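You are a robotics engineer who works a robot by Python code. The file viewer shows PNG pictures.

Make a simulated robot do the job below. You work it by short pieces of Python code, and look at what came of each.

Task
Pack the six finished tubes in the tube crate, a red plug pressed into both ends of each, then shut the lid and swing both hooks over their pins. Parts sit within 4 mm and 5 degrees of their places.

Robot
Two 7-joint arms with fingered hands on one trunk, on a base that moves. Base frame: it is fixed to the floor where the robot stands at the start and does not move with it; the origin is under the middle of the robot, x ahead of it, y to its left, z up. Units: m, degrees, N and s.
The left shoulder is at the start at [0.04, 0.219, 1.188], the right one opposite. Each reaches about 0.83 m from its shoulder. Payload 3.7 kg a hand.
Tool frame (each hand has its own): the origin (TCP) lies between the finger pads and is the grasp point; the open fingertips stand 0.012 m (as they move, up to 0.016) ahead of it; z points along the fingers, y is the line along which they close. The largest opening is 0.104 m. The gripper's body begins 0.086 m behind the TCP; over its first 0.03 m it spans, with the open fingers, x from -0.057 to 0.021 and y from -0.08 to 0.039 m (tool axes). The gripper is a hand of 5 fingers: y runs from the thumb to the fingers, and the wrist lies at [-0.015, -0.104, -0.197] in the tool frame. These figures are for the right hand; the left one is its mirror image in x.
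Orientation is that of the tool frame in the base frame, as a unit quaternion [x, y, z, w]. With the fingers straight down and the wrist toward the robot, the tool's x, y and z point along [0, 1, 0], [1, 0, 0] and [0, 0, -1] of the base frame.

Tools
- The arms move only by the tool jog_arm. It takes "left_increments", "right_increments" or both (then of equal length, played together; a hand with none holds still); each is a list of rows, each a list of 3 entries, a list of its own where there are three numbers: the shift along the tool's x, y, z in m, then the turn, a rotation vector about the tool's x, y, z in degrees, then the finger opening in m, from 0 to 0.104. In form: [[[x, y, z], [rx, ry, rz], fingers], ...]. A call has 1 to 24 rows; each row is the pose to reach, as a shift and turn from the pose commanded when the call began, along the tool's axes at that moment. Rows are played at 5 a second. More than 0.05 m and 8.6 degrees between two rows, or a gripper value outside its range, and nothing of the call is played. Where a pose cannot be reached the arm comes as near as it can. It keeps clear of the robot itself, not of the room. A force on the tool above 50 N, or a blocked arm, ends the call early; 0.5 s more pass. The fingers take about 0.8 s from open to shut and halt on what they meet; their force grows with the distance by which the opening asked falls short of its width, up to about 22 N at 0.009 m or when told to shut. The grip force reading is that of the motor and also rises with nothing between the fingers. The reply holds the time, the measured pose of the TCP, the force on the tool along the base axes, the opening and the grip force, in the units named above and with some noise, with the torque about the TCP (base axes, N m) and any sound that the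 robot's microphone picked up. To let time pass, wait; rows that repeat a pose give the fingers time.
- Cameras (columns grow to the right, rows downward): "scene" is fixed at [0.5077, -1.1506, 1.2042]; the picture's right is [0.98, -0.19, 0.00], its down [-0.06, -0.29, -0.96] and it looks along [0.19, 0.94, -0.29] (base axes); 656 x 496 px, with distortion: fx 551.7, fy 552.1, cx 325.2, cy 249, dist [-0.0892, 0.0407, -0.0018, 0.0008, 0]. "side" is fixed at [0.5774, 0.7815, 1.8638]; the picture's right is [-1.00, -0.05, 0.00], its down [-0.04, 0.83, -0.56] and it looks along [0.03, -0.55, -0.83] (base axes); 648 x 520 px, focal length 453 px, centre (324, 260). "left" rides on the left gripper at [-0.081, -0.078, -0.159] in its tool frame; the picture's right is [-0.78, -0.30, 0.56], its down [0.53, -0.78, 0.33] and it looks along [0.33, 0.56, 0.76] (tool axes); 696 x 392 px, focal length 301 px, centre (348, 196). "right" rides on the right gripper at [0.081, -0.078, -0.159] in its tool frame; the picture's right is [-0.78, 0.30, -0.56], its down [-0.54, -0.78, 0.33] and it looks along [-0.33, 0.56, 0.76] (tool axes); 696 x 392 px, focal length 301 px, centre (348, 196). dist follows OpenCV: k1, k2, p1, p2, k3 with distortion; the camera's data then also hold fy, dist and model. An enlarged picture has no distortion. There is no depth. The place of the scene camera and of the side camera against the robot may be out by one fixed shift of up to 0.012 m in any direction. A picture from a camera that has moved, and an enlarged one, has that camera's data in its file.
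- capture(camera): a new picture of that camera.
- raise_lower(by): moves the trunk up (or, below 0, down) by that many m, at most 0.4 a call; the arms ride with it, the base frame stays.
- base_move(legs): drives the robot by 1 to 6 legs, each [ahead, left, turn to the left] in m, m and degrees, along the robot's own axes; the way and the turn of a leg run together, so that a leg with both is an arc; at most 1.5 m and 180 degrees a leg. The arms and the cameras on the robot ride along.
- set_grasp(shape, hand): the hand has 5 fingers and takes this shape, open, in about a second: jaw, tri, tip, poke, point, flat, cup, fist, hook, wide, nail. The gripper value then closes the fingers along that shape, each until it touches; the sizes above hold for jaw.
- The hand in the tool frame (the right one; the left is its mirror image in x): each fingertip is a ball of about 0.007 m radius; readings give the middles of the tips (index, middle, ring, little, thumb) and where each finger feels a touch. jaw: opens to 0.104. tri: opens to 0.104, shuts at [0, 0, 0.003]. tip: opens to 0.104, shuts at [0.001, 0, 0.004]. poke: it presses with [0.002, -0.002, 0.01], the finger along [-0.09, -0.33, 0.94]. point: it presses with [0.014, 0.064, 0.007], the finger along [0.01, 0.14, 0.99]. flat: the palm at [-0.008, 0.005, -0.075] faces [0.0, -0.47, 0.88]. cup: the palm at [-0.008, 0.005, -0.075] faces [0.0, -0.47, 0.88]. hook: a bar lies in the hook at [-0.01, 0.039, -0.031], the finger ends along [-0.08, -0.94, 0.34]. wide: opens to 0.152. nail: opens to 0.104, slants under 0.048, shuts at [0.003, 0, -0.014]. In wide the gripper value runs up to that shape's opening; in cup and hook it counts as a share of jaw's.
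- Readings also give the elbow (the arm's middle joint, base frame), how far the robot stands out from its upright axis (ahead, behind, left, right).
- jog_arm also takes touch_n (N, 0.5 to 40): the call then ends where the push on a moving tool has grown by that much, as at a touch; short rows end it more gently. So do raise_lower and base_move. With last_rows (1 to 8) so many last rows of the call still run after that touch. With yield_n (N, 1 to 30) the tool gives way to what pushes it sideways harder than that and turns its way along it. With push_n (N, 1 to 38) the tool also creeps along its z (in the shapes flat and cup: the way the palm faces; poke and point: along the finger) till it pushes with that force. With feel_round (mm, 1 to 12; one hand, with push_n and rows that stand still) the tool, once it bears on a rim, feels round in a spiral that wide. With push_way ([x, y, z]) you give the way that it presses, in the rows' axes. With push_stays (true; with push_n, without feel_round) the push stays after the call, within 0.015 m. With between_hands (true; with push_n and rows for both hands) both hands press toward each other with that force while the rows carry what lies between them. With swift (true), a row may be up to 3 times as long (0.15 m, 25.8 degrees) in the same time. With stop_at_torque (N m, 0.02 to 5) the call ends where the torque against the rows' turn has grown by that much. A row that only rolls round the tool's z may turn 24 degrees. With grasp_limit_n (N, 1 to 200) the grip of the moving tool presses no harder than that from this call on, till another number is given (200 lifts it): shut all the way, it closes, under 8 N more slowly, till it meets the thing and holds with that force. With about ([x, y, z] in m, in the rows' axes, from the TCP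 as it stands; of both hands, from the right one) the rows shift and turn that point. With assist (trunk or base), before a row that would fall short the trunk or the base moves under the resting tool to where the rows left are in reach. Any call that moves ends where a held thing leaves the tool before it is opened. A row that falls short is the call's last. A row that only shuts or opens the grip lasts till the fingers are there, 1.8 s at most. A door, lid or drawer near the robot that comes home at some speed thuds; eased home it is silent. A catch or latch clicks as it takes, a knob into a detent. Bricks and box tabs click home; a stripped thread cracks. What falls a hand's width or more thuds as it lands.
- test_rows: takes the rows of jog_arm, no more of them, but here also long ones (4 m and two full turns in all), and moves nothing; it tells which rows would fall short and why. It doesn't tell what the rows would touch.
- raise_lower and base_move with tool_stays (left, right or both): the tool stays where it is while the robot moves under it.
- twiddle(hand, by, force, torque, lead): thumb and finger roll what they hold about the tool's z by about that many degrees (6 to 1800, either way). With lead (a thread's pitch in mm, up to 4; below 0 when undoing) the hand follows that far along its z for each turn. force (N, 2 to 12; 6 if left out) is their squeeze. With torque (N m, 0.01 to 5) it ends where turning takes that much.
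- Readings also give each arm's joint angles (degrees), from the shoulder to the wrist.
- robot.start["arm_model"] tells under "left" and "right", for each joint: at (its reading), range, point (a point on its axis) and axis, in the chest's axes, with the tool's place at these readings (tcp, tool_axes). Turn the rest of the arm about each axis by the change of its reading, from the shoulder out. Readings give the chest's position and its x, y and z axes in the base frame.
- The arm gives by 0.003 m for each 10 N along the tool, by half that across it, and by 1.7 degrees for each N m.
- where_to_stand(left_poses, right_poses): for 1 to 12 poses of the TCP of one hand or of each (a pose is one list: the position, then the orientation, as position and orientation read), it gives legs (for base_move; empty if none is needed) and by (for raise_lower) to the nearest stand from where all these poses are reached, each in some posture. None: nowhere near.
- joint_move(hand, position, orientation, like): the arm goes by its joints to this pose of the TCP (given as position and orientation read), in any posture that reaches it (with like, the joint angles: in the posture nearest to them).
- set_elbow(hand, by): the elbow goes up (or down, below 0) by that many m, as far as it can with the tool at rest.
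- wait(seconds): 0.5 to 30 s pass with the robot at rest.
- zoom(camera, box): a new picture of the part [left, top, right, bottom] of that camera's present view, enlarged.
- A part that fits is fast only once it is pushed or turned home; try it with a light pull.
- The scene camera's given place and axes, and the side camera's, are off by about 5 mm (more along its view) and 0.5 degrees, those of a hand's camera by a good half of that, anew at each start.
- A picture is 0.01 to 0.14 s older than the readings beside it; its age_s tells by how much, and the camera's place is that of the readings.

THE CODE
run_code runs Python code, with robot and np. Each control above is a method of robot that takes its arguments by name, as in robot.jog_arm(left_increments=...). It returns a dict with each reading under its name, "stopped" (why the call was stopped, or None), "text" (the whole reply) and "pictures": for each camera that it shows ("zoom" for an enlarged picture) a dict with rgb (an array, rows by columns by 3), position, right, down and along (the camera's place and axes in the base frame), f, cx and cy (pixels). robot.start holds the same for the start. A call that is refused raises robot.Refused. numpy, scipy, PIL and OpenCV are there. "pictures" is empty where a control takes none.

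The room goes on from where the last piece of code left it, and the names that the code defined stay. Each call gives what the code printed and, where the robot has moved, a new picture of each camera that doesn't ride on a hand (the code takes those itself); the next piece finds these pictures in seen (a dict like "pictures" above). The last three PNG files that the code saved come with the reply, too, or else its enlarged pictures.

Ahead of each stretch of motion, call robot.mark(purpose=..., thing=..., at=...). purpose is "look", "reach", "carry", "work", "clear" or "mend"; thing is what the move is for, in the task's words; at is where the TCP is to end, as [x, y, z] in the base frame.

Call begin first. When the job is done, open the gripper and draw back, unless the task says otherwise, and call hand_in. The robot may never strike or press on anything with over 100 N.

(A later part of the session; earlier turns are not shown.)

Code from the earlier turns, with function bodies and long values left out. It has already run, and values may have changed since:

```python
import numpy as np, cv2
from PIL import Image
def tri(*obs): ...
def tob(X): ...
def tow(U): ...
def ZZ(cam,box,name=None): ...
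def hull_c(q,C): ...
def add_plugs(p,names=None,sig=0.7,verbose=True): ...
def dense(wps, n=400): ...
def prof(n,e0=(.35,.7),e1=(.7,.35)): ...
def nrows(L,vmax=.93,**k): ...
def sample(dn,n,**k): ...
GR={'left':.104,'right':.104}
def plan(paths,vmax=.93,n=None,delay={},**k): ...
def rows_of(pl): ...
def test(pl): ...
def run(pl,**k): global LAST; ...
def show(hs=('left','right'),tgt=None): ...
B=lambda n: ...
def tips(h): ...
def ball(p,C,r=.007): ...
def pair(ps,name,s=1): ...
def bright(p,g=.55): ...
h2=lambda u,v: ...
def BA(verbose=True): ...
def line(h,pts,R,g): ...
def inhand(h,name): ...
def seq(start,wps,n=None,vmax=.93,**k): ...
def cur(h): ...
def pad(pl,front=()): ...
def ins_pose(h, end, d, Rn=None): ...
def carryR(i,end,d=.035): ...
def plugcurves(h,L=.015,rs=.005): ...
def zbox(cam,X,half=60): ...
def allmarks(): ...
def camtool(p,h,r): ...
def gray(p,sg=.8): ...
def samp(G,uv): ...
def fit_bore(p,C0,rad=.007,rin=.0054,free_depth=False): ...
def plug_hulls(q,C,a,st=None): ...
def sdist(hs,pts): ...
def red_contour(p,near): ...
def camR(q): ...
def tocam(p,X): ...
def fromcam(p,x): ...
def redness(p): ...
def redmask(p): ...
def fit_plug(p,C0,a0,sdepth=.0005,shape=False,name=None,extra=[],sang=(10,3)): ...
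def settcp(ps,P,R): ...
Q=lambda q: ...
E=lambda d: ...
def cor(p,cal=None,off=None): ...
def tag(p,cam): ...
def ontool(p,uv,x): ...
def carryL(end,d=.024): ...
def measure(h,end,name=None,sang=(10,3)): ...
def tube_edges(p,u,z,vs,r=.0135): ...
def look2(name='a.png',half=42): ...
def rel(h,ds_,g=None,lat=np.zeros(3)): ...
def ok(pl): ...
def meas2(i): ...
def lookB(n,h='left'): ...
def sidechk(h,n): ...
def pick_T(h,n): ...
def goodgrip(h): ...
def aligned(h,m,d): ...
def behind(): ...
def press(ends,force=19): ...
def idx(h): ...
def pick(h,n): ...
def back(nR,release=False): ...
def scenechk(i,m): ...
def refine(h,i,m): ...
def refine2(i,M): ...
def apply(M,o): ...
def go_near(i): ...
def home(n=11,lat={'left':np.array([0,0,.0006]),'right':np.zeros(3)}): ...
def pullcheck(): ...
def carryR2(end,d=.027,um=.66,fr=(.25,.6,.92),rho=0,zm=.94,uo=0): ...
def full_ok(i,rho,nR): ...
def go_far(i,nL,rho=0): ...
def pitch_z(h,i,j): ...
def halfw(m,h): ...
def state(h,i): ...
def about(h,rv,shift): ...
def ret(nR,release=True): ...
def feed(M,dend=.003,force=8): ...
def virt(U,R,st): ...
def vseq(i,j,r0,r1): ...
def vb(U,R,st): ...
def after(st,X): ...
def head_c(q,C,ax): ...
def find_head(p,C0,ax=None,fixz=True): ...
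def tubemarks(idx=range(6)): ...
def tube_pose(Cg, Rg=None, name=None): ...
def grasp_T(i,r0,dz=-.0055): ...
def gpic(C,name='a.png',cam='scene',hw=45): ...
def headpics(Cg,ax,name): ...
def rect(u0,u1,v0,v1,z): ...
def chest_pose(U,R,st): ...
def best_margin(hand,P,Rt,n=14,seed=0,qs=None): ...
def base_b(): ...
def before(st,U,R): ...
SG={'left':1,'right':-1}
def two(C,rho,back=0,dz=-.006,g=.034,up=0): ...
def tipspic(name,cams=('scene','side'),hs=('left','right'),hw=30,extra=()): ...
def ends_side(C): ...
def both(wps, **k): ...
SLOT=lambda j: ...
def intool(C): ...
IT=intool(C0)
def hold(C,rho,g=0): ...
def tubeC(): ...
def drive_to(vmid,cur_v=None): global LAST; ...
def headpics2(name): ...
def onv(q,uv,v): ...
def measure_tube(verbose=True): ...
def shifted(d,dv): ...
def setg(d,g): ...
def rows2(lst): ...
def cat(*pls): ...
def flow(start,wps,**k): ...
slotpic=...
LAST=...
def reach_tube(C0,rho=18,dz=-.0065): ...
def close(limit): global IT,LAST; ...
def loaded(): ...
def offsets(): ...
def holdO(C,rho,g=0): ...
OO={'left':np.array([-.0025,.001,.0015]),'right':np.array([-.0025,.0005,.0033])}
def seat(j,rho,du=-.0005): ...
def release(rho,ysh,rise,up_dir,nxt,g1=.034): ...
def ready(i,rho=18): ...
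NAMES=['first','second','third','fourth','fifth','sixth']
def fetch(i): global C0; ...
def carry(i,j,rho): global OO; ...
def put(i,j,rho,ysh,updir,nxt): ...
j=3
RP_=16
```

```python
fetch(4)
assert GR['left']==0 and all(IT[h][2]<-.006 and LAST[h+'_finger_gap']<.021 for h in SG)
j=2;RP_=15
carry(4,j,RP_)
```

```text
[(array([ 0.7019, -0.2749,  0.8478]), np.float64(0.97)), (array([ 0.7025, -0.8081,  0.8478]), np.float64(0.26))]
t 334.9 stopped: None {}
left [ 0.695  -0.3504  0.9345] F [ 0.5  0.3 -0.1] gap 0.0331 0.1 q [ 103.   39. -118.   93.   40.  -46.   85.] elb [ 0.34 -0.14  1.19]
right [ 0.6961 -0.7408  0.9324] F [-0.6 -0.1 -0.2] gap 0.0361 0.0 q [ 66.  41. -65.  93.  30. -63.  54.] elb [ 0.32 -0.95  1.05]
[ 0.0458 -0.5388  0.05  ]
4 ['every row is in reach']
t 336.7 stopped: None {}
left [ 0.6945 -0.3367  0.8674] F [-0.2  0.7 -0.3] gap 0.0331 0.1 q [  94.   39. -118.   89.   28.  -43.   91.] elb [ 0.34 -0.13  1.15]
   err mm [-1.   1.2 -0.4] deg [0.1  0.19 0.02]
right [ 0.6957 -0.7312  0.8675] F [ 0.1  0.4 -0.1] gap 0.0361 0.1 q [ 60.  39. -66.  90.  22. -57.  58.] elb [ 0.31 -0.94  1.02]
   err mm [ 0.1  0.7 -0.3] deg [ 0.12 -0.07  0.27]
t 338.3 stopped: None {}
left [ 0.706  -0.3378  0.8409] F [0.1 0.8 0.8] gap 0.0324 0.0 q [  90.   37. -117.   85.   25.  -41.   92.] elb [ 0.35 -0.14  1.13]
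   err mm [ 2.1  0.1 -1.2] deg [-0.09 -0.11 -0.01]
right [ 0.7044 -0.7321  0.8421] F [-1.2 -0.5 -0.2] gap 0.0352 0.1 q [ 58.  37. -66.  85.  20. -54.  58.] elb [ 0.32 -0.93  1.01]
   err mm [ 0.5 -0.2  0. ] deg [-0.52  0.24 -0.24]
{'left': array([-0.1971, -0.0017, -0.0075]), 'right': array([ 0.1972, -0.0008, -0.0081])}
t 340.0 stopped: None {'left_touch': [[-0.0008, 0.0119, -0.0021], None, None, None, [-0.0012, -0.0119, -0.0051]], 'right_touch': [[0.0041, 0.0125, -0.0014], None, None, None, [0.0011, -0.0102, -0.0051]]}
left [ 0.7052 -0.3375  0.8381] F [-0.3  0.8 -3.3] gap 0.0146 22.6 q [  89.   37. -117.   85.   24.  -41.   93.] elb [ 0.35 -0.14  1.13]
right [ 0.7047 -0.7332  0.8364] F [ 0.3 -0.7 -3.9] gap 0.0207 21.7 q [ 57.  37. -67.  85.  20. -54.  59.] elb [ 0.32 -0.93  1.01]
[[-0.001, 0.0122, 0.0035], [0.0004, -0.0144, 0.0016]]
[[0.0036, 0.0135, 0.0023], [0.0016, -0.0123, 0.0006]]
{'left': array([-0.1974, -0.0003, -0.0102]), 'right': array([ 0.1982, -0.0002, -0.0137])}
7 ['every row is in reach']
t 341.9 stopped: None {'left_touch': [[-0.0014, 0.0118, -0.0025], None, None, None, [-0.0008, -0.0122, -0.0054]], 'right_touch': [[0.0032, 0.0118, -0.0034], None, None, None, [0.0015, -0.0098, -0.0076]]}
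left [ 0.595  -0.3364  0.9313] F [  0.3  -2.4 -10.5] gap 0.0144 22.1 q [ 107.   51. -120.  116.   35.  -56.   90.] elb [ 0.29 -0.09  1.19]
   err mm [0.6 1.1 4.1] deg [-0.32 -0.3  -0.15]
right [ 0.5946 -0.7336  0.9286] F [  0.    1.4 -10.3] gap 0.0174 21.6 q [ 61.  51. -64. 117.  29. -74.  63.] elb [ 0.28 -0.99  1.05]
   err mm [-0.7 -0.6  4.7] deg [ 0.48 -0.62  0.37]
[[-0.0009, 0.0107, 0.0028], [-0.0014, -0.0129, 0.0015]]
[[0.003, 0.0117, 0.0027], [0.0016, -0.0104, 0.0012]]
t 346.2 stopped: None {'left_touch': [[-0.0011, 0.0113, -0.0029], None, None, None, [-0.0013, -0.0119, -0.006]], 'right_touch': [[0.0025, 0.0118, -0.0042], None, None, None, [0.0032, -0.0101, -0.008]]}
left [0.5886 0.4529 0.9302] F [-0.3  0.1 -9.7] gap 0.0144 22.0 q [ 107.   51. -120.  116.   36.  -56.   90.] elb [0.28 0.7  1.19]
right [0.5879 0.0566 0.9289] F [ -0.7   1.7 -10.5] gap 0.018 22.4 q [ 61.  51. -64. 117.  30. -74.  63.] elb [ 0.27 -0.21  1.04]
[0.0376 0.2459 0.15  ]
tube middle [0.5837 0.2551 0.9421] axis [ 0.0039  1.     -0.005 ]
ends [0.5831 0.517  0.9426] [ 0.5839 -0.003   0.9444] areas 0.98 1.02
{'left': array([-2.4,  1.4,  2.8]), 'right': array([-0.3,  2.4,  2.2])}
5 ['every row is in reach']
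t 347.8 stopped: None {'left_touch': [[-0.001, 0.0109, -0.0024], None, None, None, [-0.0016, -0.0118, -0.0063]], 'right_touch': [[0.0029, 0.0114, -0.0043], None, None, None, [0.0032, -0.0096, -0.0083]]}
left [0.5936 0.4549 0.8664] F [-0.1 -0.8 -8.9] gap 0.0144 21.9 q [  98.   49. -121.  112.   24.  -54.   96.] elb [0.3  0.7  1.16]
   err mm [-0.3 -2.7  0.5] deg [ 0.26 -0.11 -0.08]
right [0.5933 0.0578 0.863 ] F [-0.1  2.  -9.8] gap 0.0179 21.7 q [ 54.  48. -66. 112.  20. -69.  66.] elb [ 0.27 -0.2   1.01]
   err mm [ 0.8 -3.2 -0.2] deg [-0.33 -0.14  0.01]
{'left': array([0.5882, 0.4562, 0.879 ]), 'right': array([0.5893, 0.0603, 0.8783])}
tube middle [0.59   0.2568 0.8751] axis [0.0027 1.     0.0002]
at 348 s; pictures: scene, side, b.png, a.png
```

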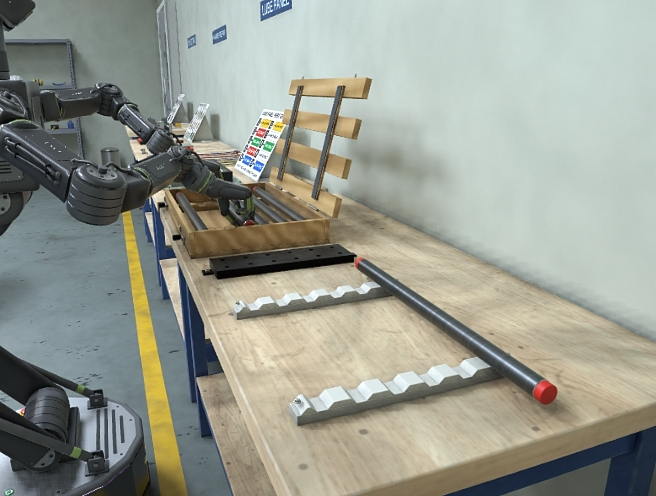

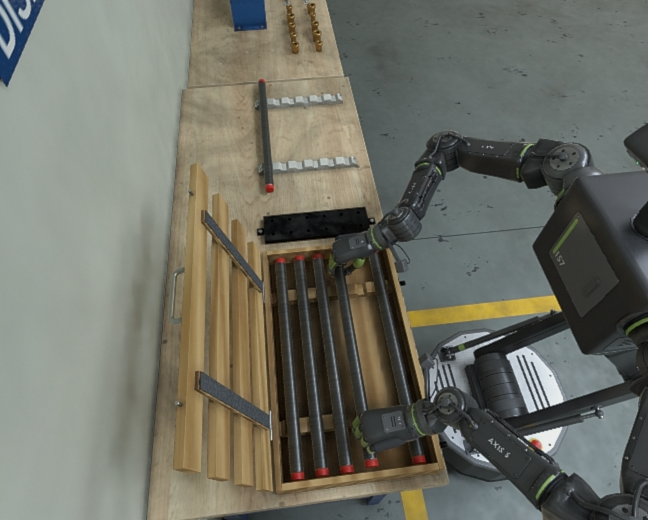

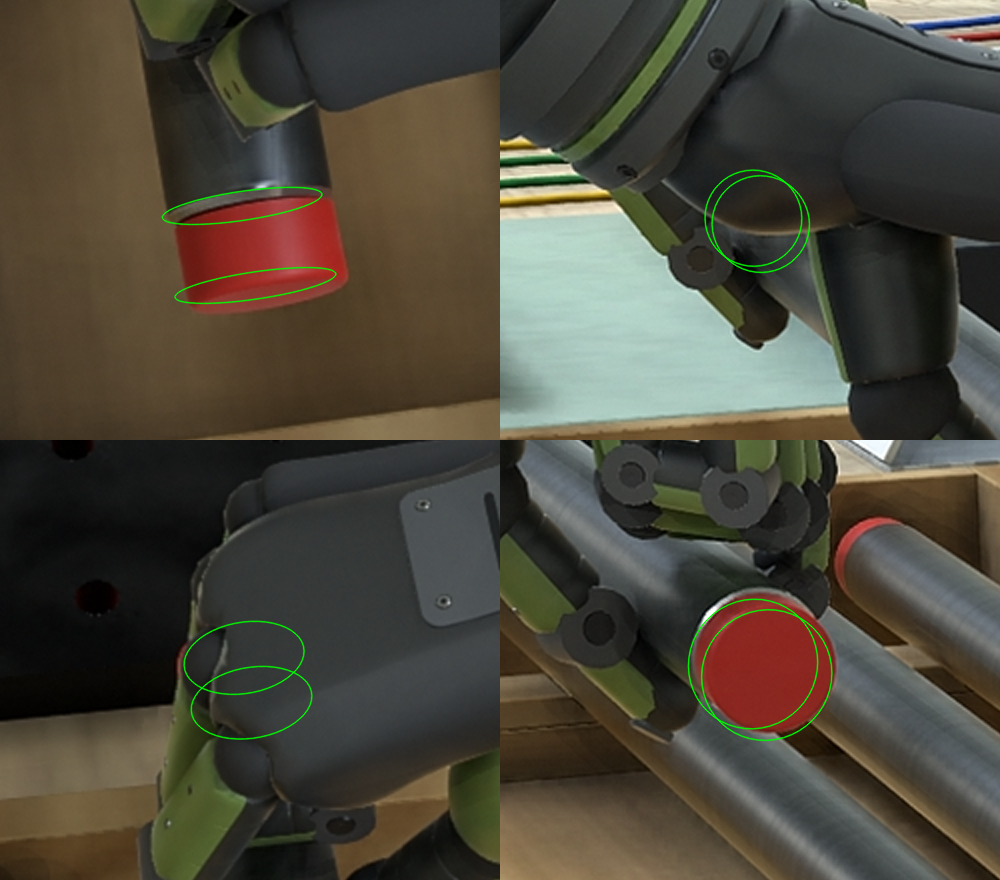

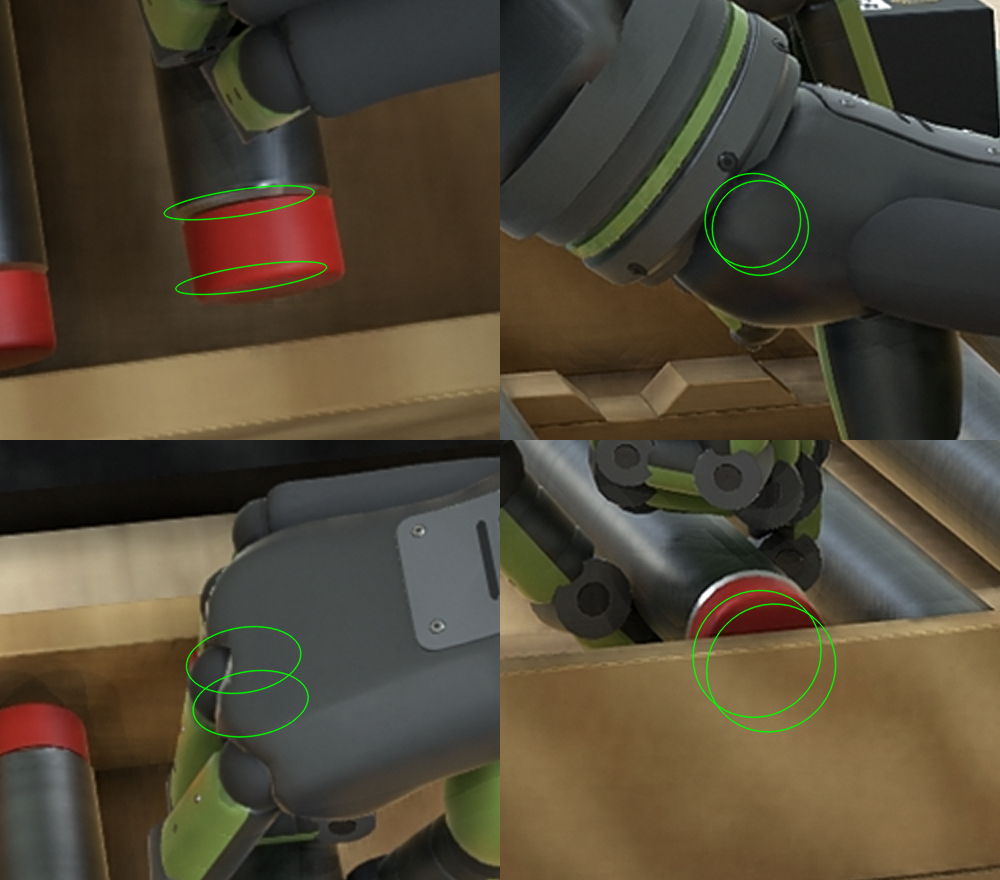

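```python
OO={'left':np.array([-.0026,.0018,.002]),'right':np.array([-.0006,.002,.003])}
put(4,2,RP_,-.003,[-.15,0,1],lambda:ready(4))
```

```text
t 349.7 stopped: stopped in row 5 (right hand): the force on the tool changed by as much as was asked; the commanded pose now lies on the row's line, as far along as the tool got {'left_touch': [[-0.0009, 0.0105, -0.0041], None, None, None, [-0.0012, -0.0115, -0.0066]], 'right_touch': [[0.0027, 0.0122, -0.0062], None, None, None, [0.003, -0.0095, -0.0049]]}
left [0.5923 0.4585 0.8478] F [-0.8  1.  -8. ] gap 0.0135 22.4 q [  95.   49. -121.  110.   22.  -52.   97.] elb [0.3  0.69 1.15]
   err mm [-1.7  1.4  3.1] deg [-0.23  0.09  0.02]
right [0.592  0.0611 0.8449] F [ 0.3 -1.4 -6.7] gap 0.0179 21.6 q [ 52.  47. -67. 111.  18. -67.  67.] elb [ 0.27 -0.19  1.01]
   err mm [-0.8 -0.3  4.5] deg [0.42 0.21 0.18]
{'left': array([0.5868, 0.4604, 0.8596]), 'right': array([0.5877, 0.063 , 0.861 ])}
[np.float64(-8.0), np.float64(-6.7)]
12 ['every row is in reach']
t 352.7 stopped: None {}
left [0.6905 0.4559 0.9362] F [ 0.2  1.1 -1.2] gap 0.0385 0.0 q [ 103.   41. -118.   92.   40.  -44.   83.] elb [0.32 0.66 1.19]
   err mm [ 0.8 -0.9  1.3] deg [ 0.41 -0.33 -0.17]
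right [0.6896 0.0646 0.938 ] F [0.7 0.6 0.9] gap 0.0372 0.0 q [ 66.  38. -63.  93.  28. -66.  54.] elb [ 0.32 -0.16  1.04]
   err mm [-0.1  1.7  3.1] deg [-0.01 -0.22 -0.07]
[(array([0.5871, 0.5212, 0.8595]), np.float64(0.99)), (array([ 0.5871, -0.0072,  0.8595]), np.float64(0.52))]
at 353 s; pictures: scene, side, a.png
```

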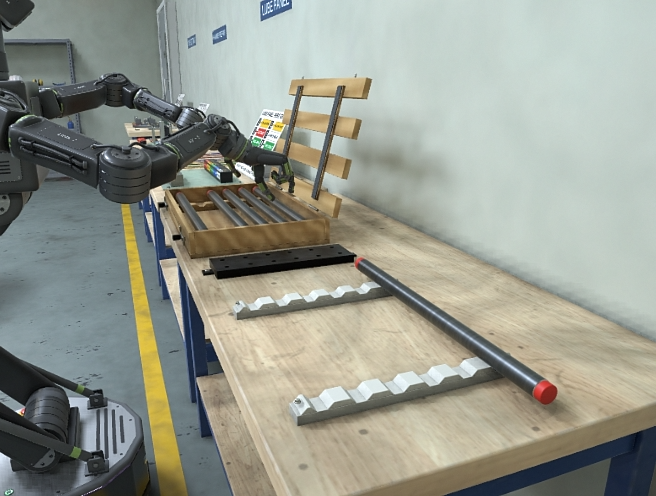

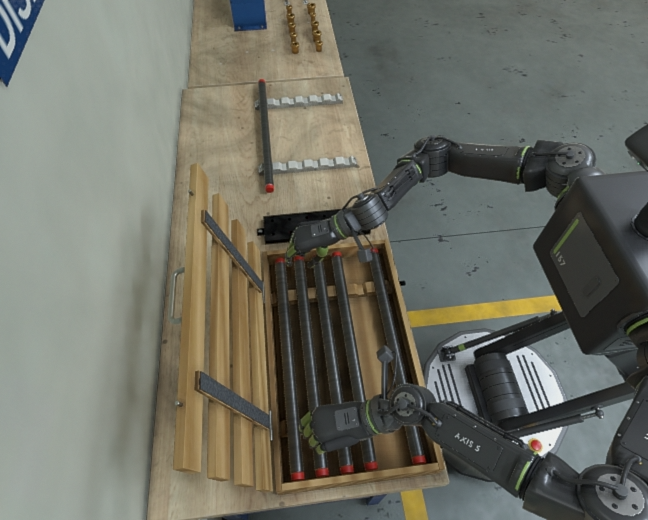

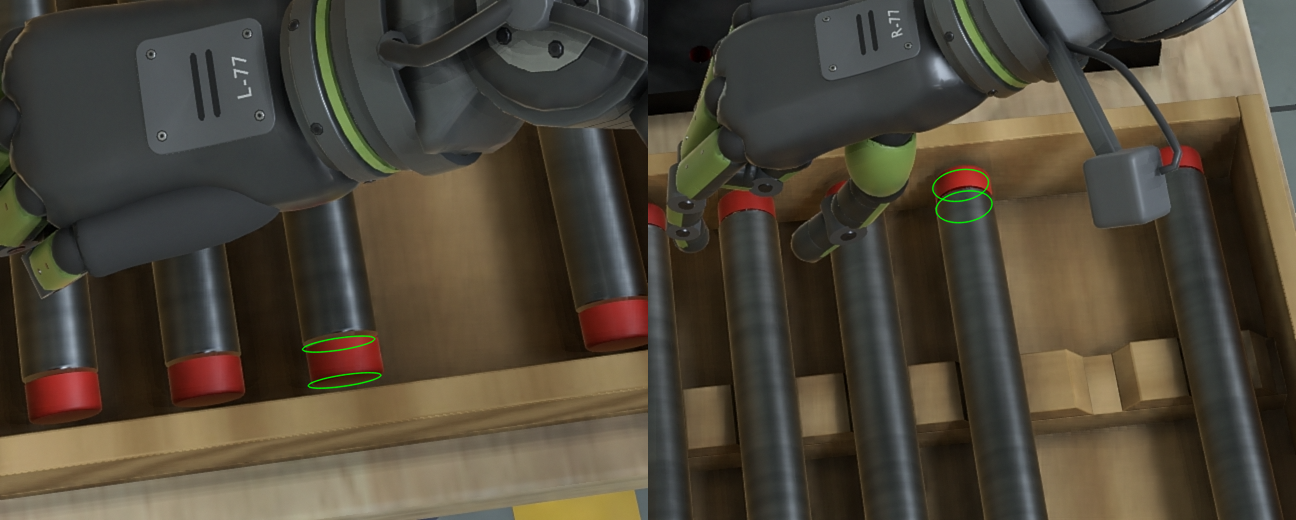

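```python
fetch(5)
assert GR['left']==0 and all(IT[h][2]<-.006 and LAST[h+'_finger_gap']<.022 for h in SG)
j=1;RP_=3
carry(5,j,RP_)
```

```text
[(array([ 0.7524, -0.2753,  0.8478]), np.float64(0.97)), (array([ 0.7525, -0.8079,  0.8478]), np.float64(0.27))]
t 357.4 stopped: None {}
left [ 0.6982 -0.348   0.9354] F [ 0.6 -0.1  0.2] gap 0.0385 0.0 q [ 103.   41. -118.   92.   40.  -44.   83.] elb [ 0.33 -0.15  1.19]
right [ 0.6961 -0.7404  0.9365] F [0.7 1.1 0.9] gap 0.0372 0.1 q [ 66.  38. -63.  93.  28. -66.  54.] elb [ 0.33 -0.96  1.04]
[ 0.0442 -0.5611 -0.15  ]
5 ['every row is in reach']
t 358.9 stopped: None {}
left [ 0.7451 -0.3386  0.8678] F [-0.2  0.4 -0.9] gap 0.0375 0.1 q [  93.   34. -118.   74.   36.  -34.   83.] elb [ 0.36 -0.18  1.14]
   err mm [-1.2 -0.4  0. ] deg [ 0.3  -0.08  0.14]
right [ 0.7473 -0.7313  0.868 ] F [-0.3 -0.8 -0.2] gap 0.0335 0.0 q [ 62.  30. -65.  75.  24. -53.  52.] elb [ 0.35 -0.92  1.02]
   err mm [1.1 0.9 0.2] deg [-0.15  0.13 -0.02]
t 360.5 stopped: None {}
left [ 0.7566 -0.337   0.843 ] F [-0.5  0.6 -0.6] gap 0.0321 0.0 q [  89.   32. -117.   69.   35.  -31.   84.] elb [ 0.36 -0.19  1.12]
   err mm [2.  1.3 0.9] deg [-0.31 -0.03 -0.12]
right [ 0.754  -0.7334  0.8418] F [-1.  -0.8  0.1] gap 0.0327 0.1 q [ 61.  28. -65.  70.  22. -49.  52.] elb [ 0.34 -0.91  1.01]
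   err mm [-0.6 -1.1 -0.3] deg [-0.12  0.13 -0.18]
{'left': array([-0.1983, -0.0021, -0.0046]), 'right': array([ 0.1981,  0.0002, -0.0067])}
t 362.0 stopped: None {'left_touch': [[-0.0014, 0.0107, -0.0032], None, None, None, [0.0, -0.0128, -0.0066]], 'right_touch': [[0.0013, 0.0125, -0.0017], None, None, None, [0.001, -0.0104, -0.0049]]}
left [ 0.7557 -0.3377  0.8366] F [ 1.3 -0.1 -4.4] gap 0.0139 22.1 q [  88.   32. -117.   69.   34.  -31.   84.] elb [ 0.36 -0.18  1.13]
right [ 0.7549 -0.7337  0.8372] F [ 0.8 -0.2 -3.3] gap 0.0162 22.2 q [ 60.  28. -65.  70.  22. -49.  52.] elb [ 0.35 -0.91  1.  ]
[[-0.0004, 0.0098, 0.0033], [0.0001, -0.0153, 0.0016]]
[[0.0008, 0.0142, 0.0027], [0.0001, -0.0123, 0.0023]]
{'left': array([-0.1977,  0.0005, -0.0108]), 'right': array([ 0.1984,  0.0007, -0.0114])}
10 ['every row is in reach']
t 364.5 stopped: None {'left_touch': [[-0.0003, 0.0109, -0.0041], None, None, None, [-0.0006, -0.0124, -0.0077]], 'right_touch': [[0.0015, 0.0129, -0.0034], None, None, None, [0.0003, -0.0098, -0.0065]]}
left [ 0.5413 -0.3377  0.9314] F [ -0.1  -0.8 -10. ] gap 0.0141 22.5 q [ 115.   54. -124.  120.   54.  -57.   79.] elb [ 0.27 -0.09  1.21]
   err mm [-0.3 -0.1  5.2] deg [ 0.13 -0.18  0.13]
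right [ 0.5399 -0.7337  0.9292] F [ -0.1   1.4 -10.7] gap 0.0159 22.0 q [ 64.  49. -62. 121.  43. -87.  63.] elb [ 0.3  -1.    1.05]
   err mm [-1.5 -0.   3.6] deg [ 0.14 -0.02  0.06]
[[-0.0004, 0.0098, 0.0033], [-0.0019, -0.0129, 0.0022]]
[[0.0007, 0.0129, 0.0026], [0.0007, -0.0112, 0.0022]]
t 369.1 stopped: None {'left_touch': [[-0.0011, 0.011, -0.0041], None, None, None, [-0.0005, -0.0127, -0.0071]], 'right_touch': [[0.0016, 0.0127, -0.0031], None, None, None, [0.0001, -0.0097, -0.0058]]}
left [0.5365 0.4481 0.9309] F [  0.6   0.8 -10.8] gap 0.0127 21.9 q [ 115.   54. -124.  120.   54.  -57.   79.] elb [0.27 0.7  1.21]
right [0.5342 0.0496 0.9277] F [-0.3 -0.6 -9.9] gap 0.0157 21.8 q [ 64.  49. -62. 121.  43. -87.  63.] elb [ 0.29 -0.22  1.05]
[0.037  0.2295 0.55  ]
tube middle [0.5352 0.2492 0.9404] axis [0.0052 1.     0.0066]
ends [0.5332 0.5097 0.9416] [ 0.534  -0.0103  0.941 ] areas 0.99 1.06
{'left': array([-3. , -0.8, -0.2]), 'right': array([-0.4,  1.8,  2. ])}
5 ['every row is in reach']
t 371.2 stopped: None {'left_touch': [[-0.0008, 0.0113, -0.0039], None, None, None, [-0.0012, -0.0125, -0.0073]], 'right_touch': [[0.0016, 0.0121, -0.0032], None, None, None, [0.0008, -0.0099, -0.0068]]}
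left [0.5416 0.4597 0.8682] F [-0.3  1.6 -9.5] gap 0.0126 22.2 q [ 103.   55. -122.  117.   43.  -54.   82.] elb [0.27 0.7  1.17]
   err mm [-0.  -0.3  0.3] deg [-0.03 -0.17 -0.03]
right [0.5385 0.0633 0.8662] F [  0.2  -1.  -10. ] gap 0.0156 21.2 q [ 57.  46. -66. 118.  33. -81.  65.] elb [ 0.28 -0.21  1.02]
   err mm [-0.3  1.9  1.1] deg [ 0.08  0.06 -0.11]
{'left': array([0.5385, 0.4589, 0.8788]), 'right': array([0.5382, 0.0651, 0.8796])}
tube middle [0.5402 0.2619 0.8785] axis [0.0073 1.     0.0036]
at 371 s; pictures: scene, side, b.png, a.png
```

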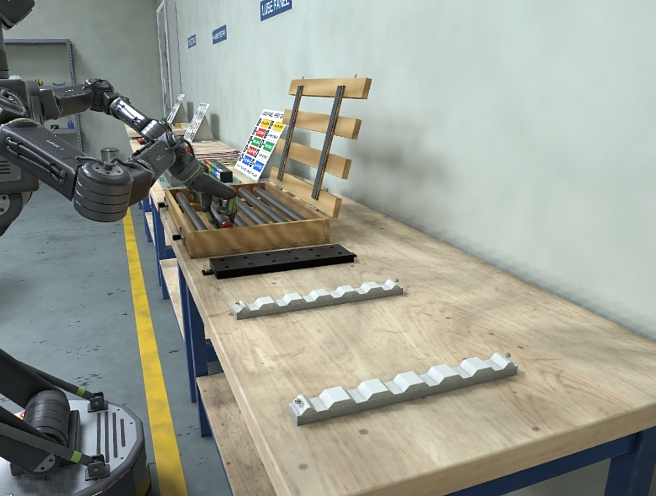

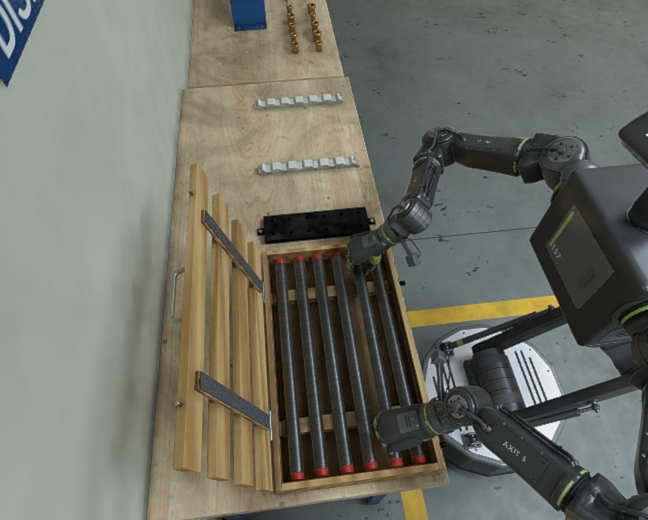

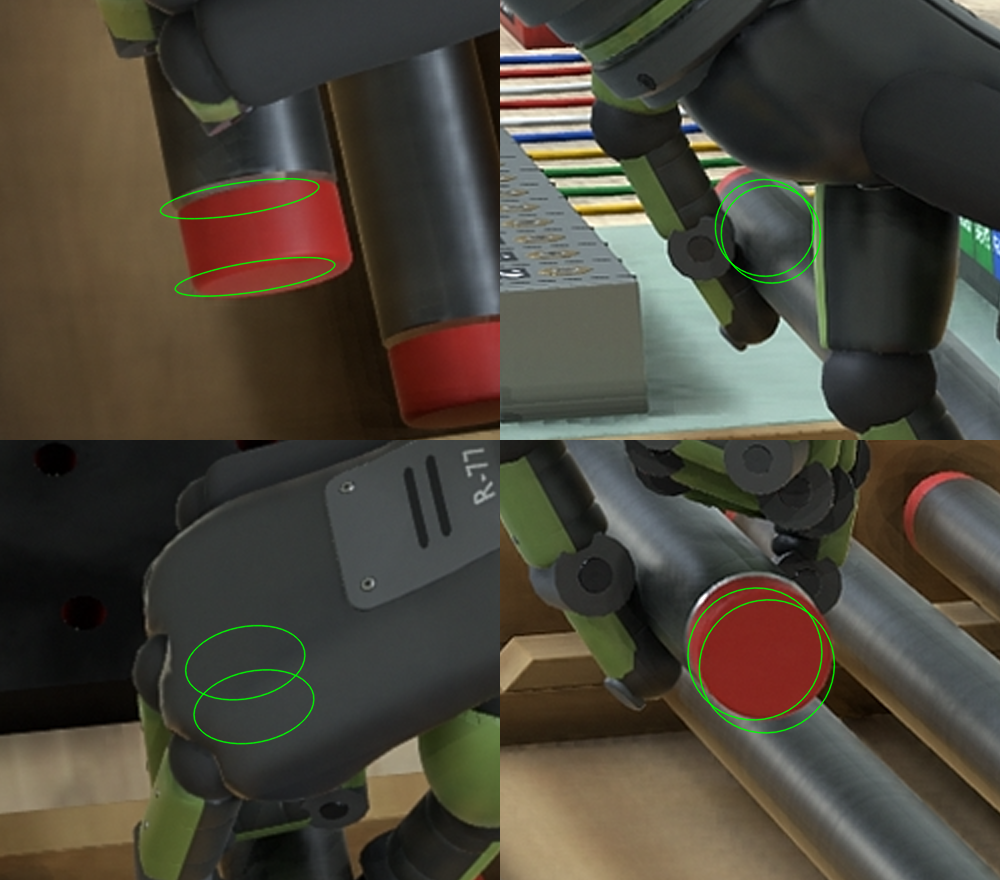

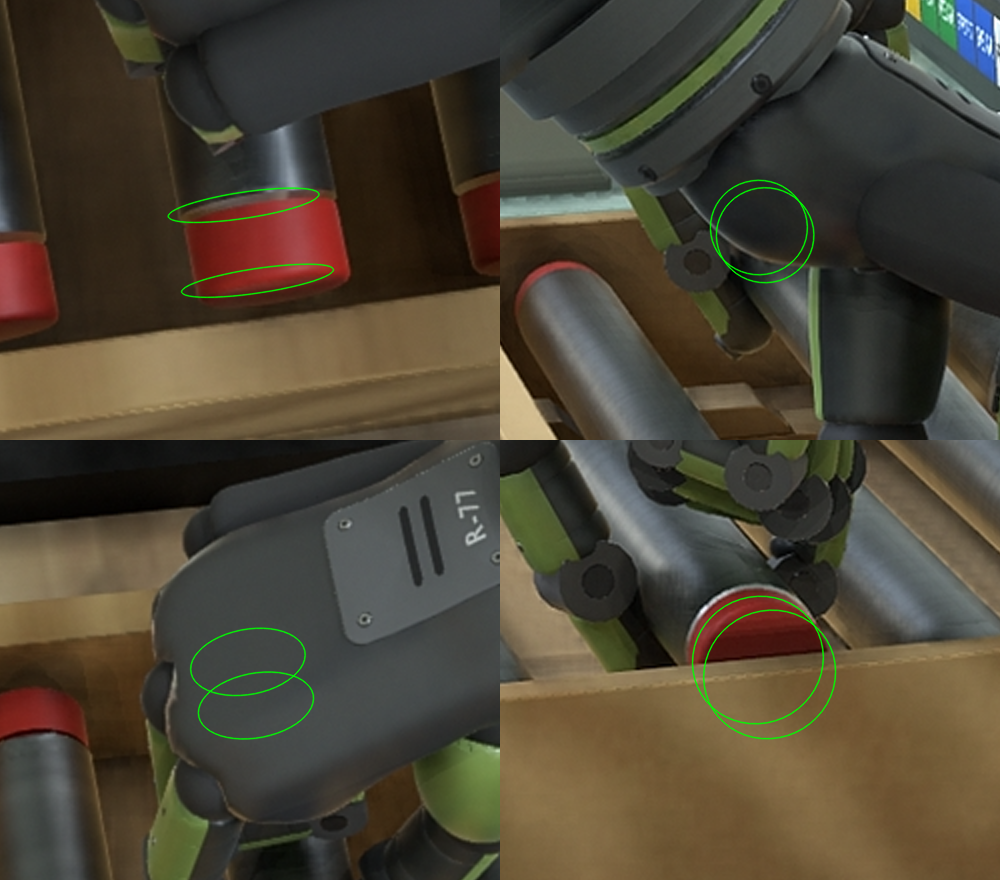

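```python
OO={'left':np.array([-.0028,0.0,.001]),'right':np.array([-.0008,.0022,.002])}
seat(j,RP_,-.0005)
LS1=ZZ('side',[150,150,290,262]);LS2=ZZ('side',[150,250,290,362]);LS3=ZZ('side',[150,365,310,493])
def up2(p,name,s=2):
    Image.fromarray(cv2.resize(np.asarray(p['rgb']).astype(np.uint8),None,fx=s,fy=s,interpolation=cv2.INTER_CUBIC)).save(name)
LC=ZZ('scene',[215,60,435,226])
up2(LC,'a.png');up2(LS2,'b.png');up2(LS3,'c.png')
```

```text
t 372.8 stopped: None {'left_touch': [[-0.002, 0.0109, -0.0051], None, None, None, [-0.001, -0.0119, -0.0073]], 'right_touch': [[0.0018, 0.0133, -0.0057], None, None, None, [0.0026, -0.0085, -0.008]]}
left [0.541  0.4599 0.8464] F [-1.7  0.4 -7.1] gap 0.0121 21.5 q [  99.   55. -122.  116.   39.  -53.   85.] elb [0.27 0.7  1.16]
   err mm [0.1 0.7 1.7] deg [-0.03 -0.17 -0.11]
right [0.5377 0.0607 0.8457] F [ 0.6  0.9 -6.7] gap 0.0151 22.0 q [ 54.  46. -67. 116.  31. -79.  65.] elb [ 0.28 -0.21  1.01]
   err mm [-1.  -0.3  2.6] deg [ 0.06 -0.1   0.06]
{'left': array([0.538 , 0.4599, 0.8582]), 'right': array([0.537 , 0.0629, 0.8591])}
at 373 s; pictures: scene, side, a.png, b.png, c.png
```

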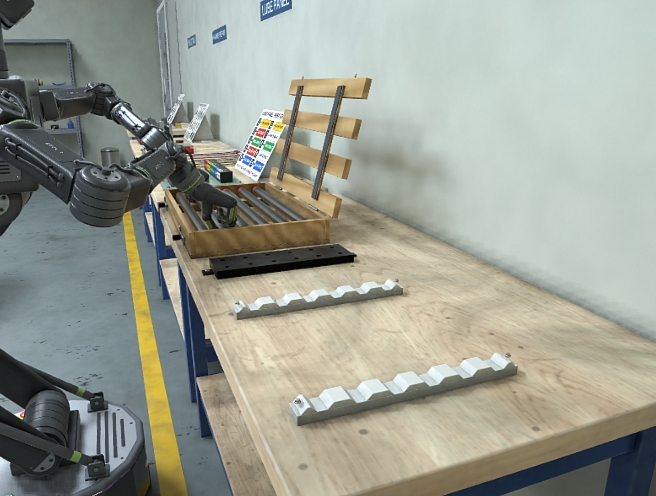

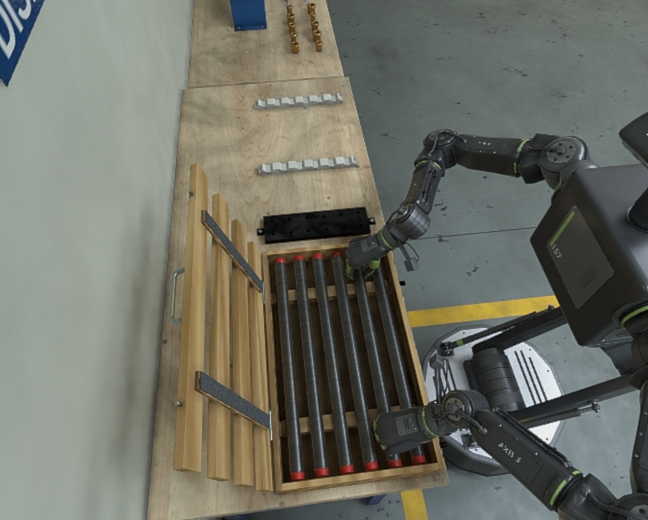

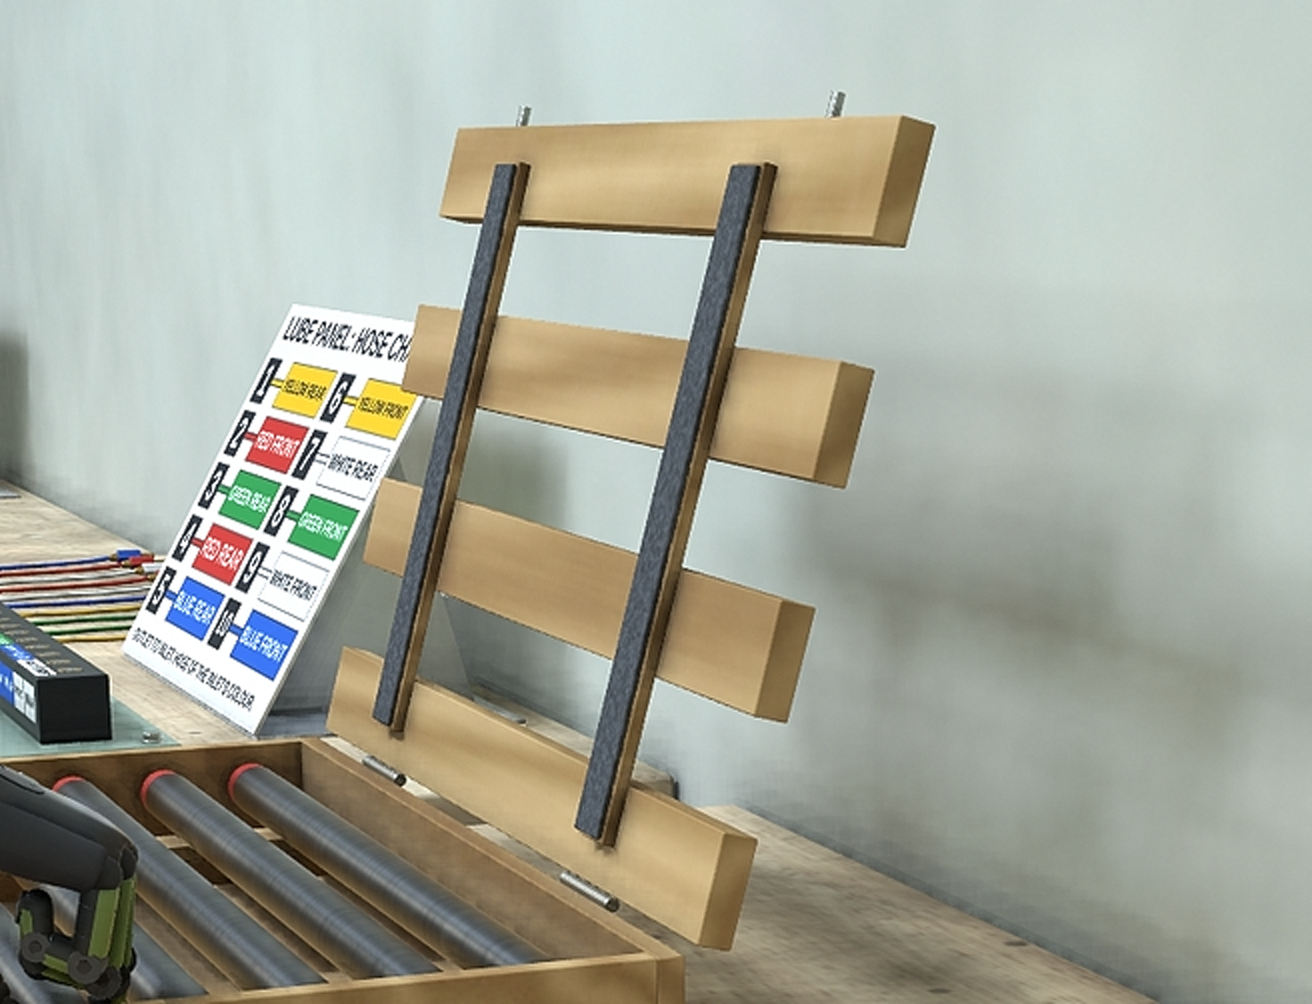

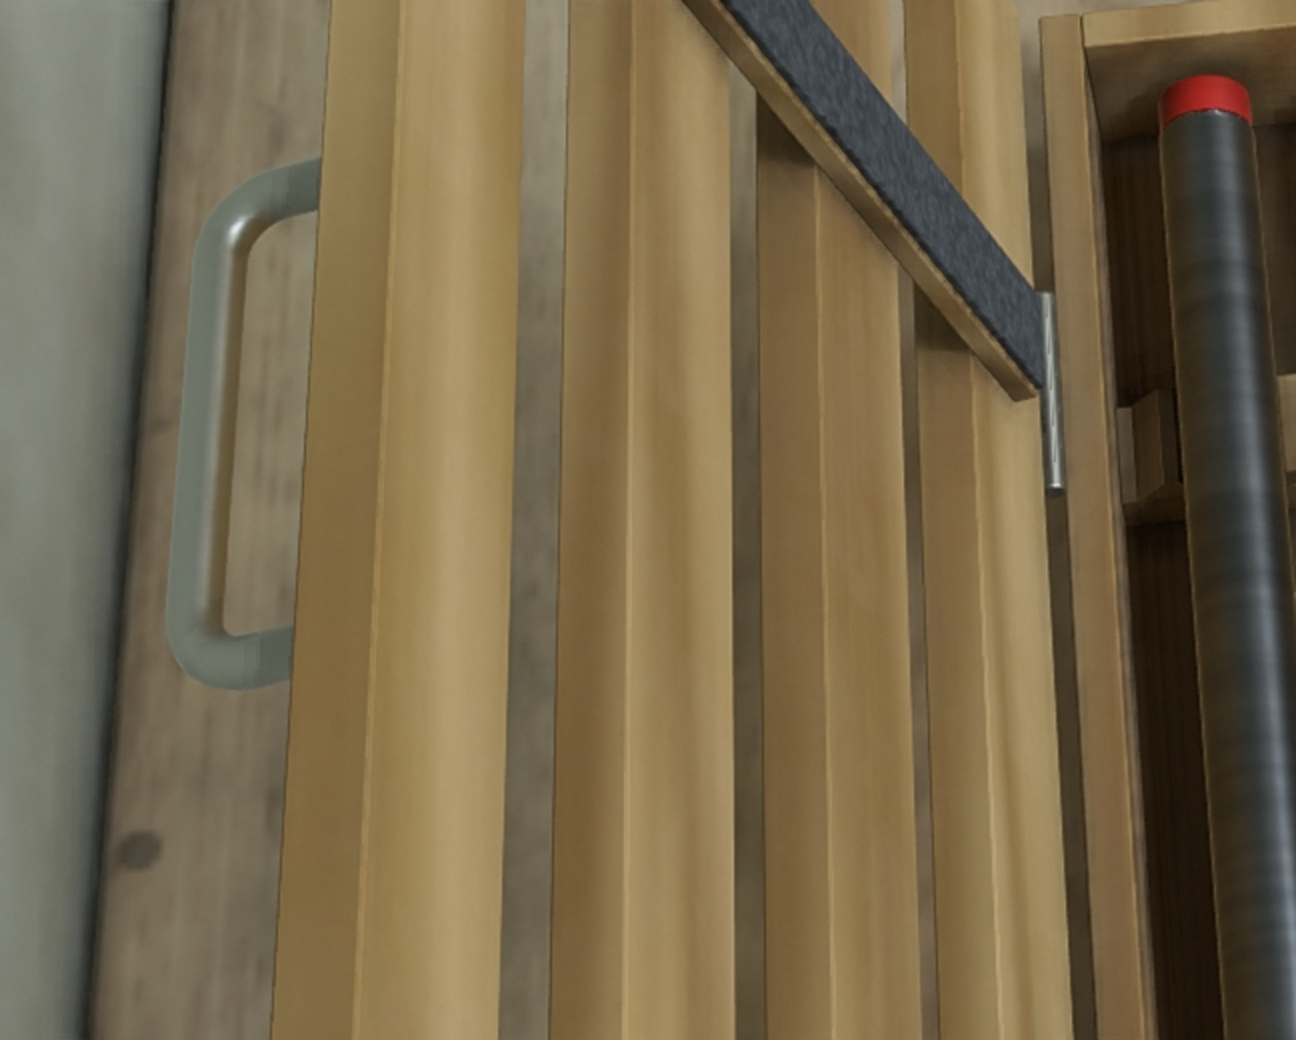

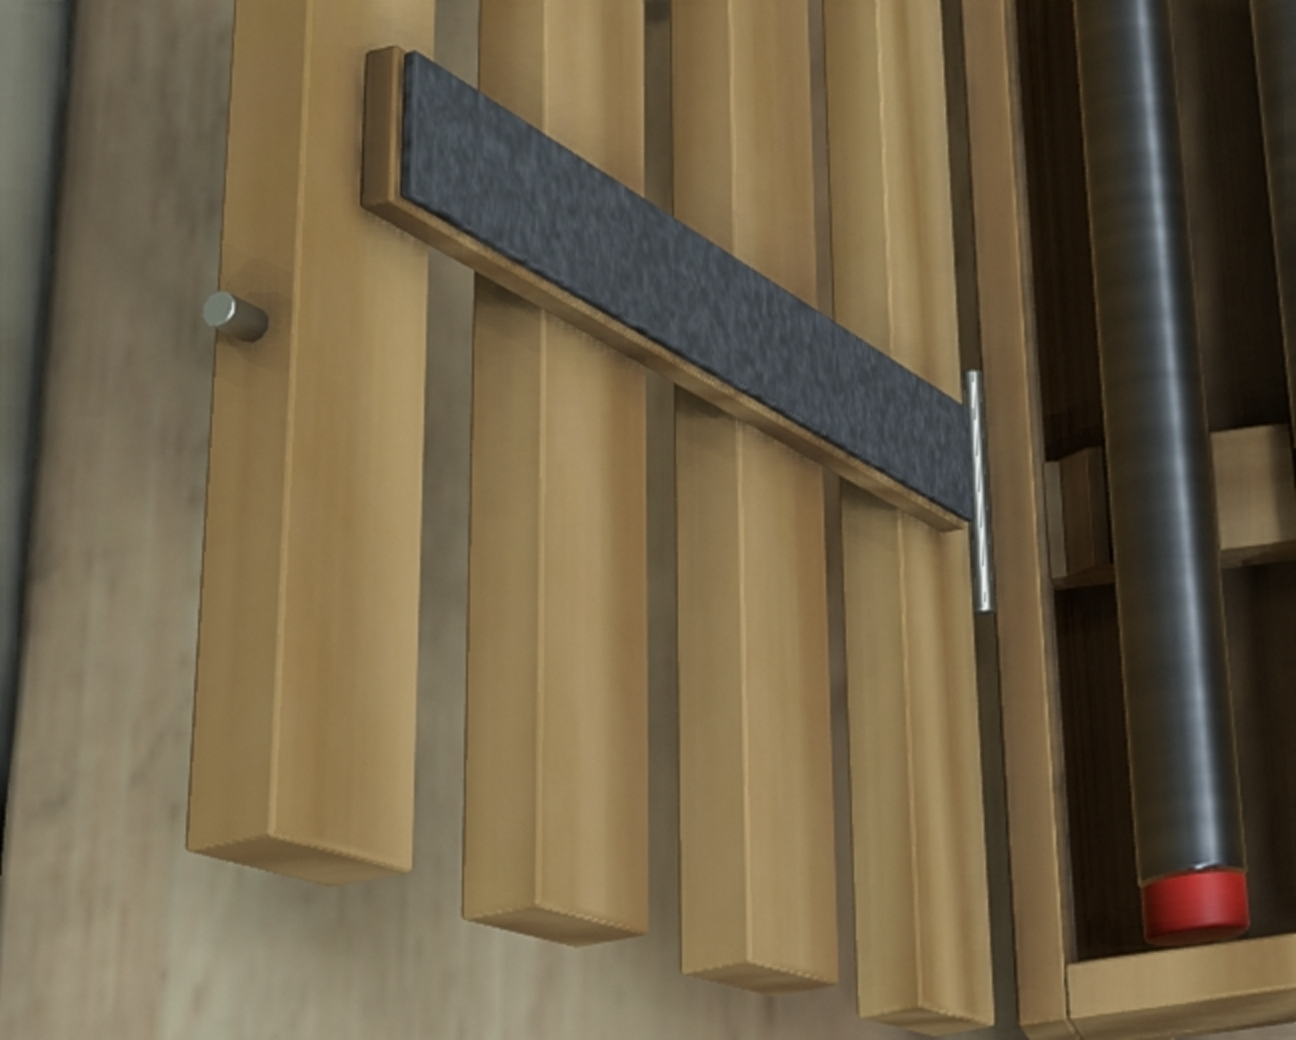

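```python
def T2(*obs):
    r=tri(*[(cor(p),*h2(u,v)) for p,u,v in obs]);return r
def B(r):
    X=r[0] if isinstance(r,tuple) else r
    return tob(X),(r[1:] if isinstance(r,tuple) else None)
print('inner top +v',B(T2((LC,459,128),(LS3,268,835))))
print('inner low +v',B(T2((LC,441,216),(LS3,411,870))))
print('pin +v top',B(T2((LC,524,107),(LS3,219,309))))
print('hinge +v a',B(T2((LC,400,778),(LS3,973,372))))
print('hinge +v b',B(T2((LC,366,760),(LS3,985,610))))
print('hinge -v a',B(T2((LC,612,904),(LS2,1046,294))))
print('hinge -v b',B(T2((LC,565,877),(LS2,1056,490))))
up2(LS1,'a.png')
HS=ZZ('scene',[150,195,230,255]);up2(HS,'b.png')
```

```text
inner top +v (array([0.8738, 0.5453, 1.2127]), ([0.0004, 0.0004],))
inner low +v (array([0.8617, 0.5449, 1.1663]), ([0.0001, 0.0001],))
pin +v top (array([0.8835, 0.4614, 1.2225]), ([0.0008, 0.0008],))
hinge +v a (array([0.784 , 0.3918, 0.8856]), ([0.0004, 0.0004],))
hinge +v b (array([0.7835, 0.4516, 0.8854]), ([0.0003, 0.0003],))
hinge -v a (array([0.7843, 0.0705, 0.885 ]), ([0.0002, 0.0002],))
hinge -v b (array([0.7842, 0.131 , 0.885 ]), ([0.0001, 0.0001],))
at 373 s; pictures: a.png, b.png
```

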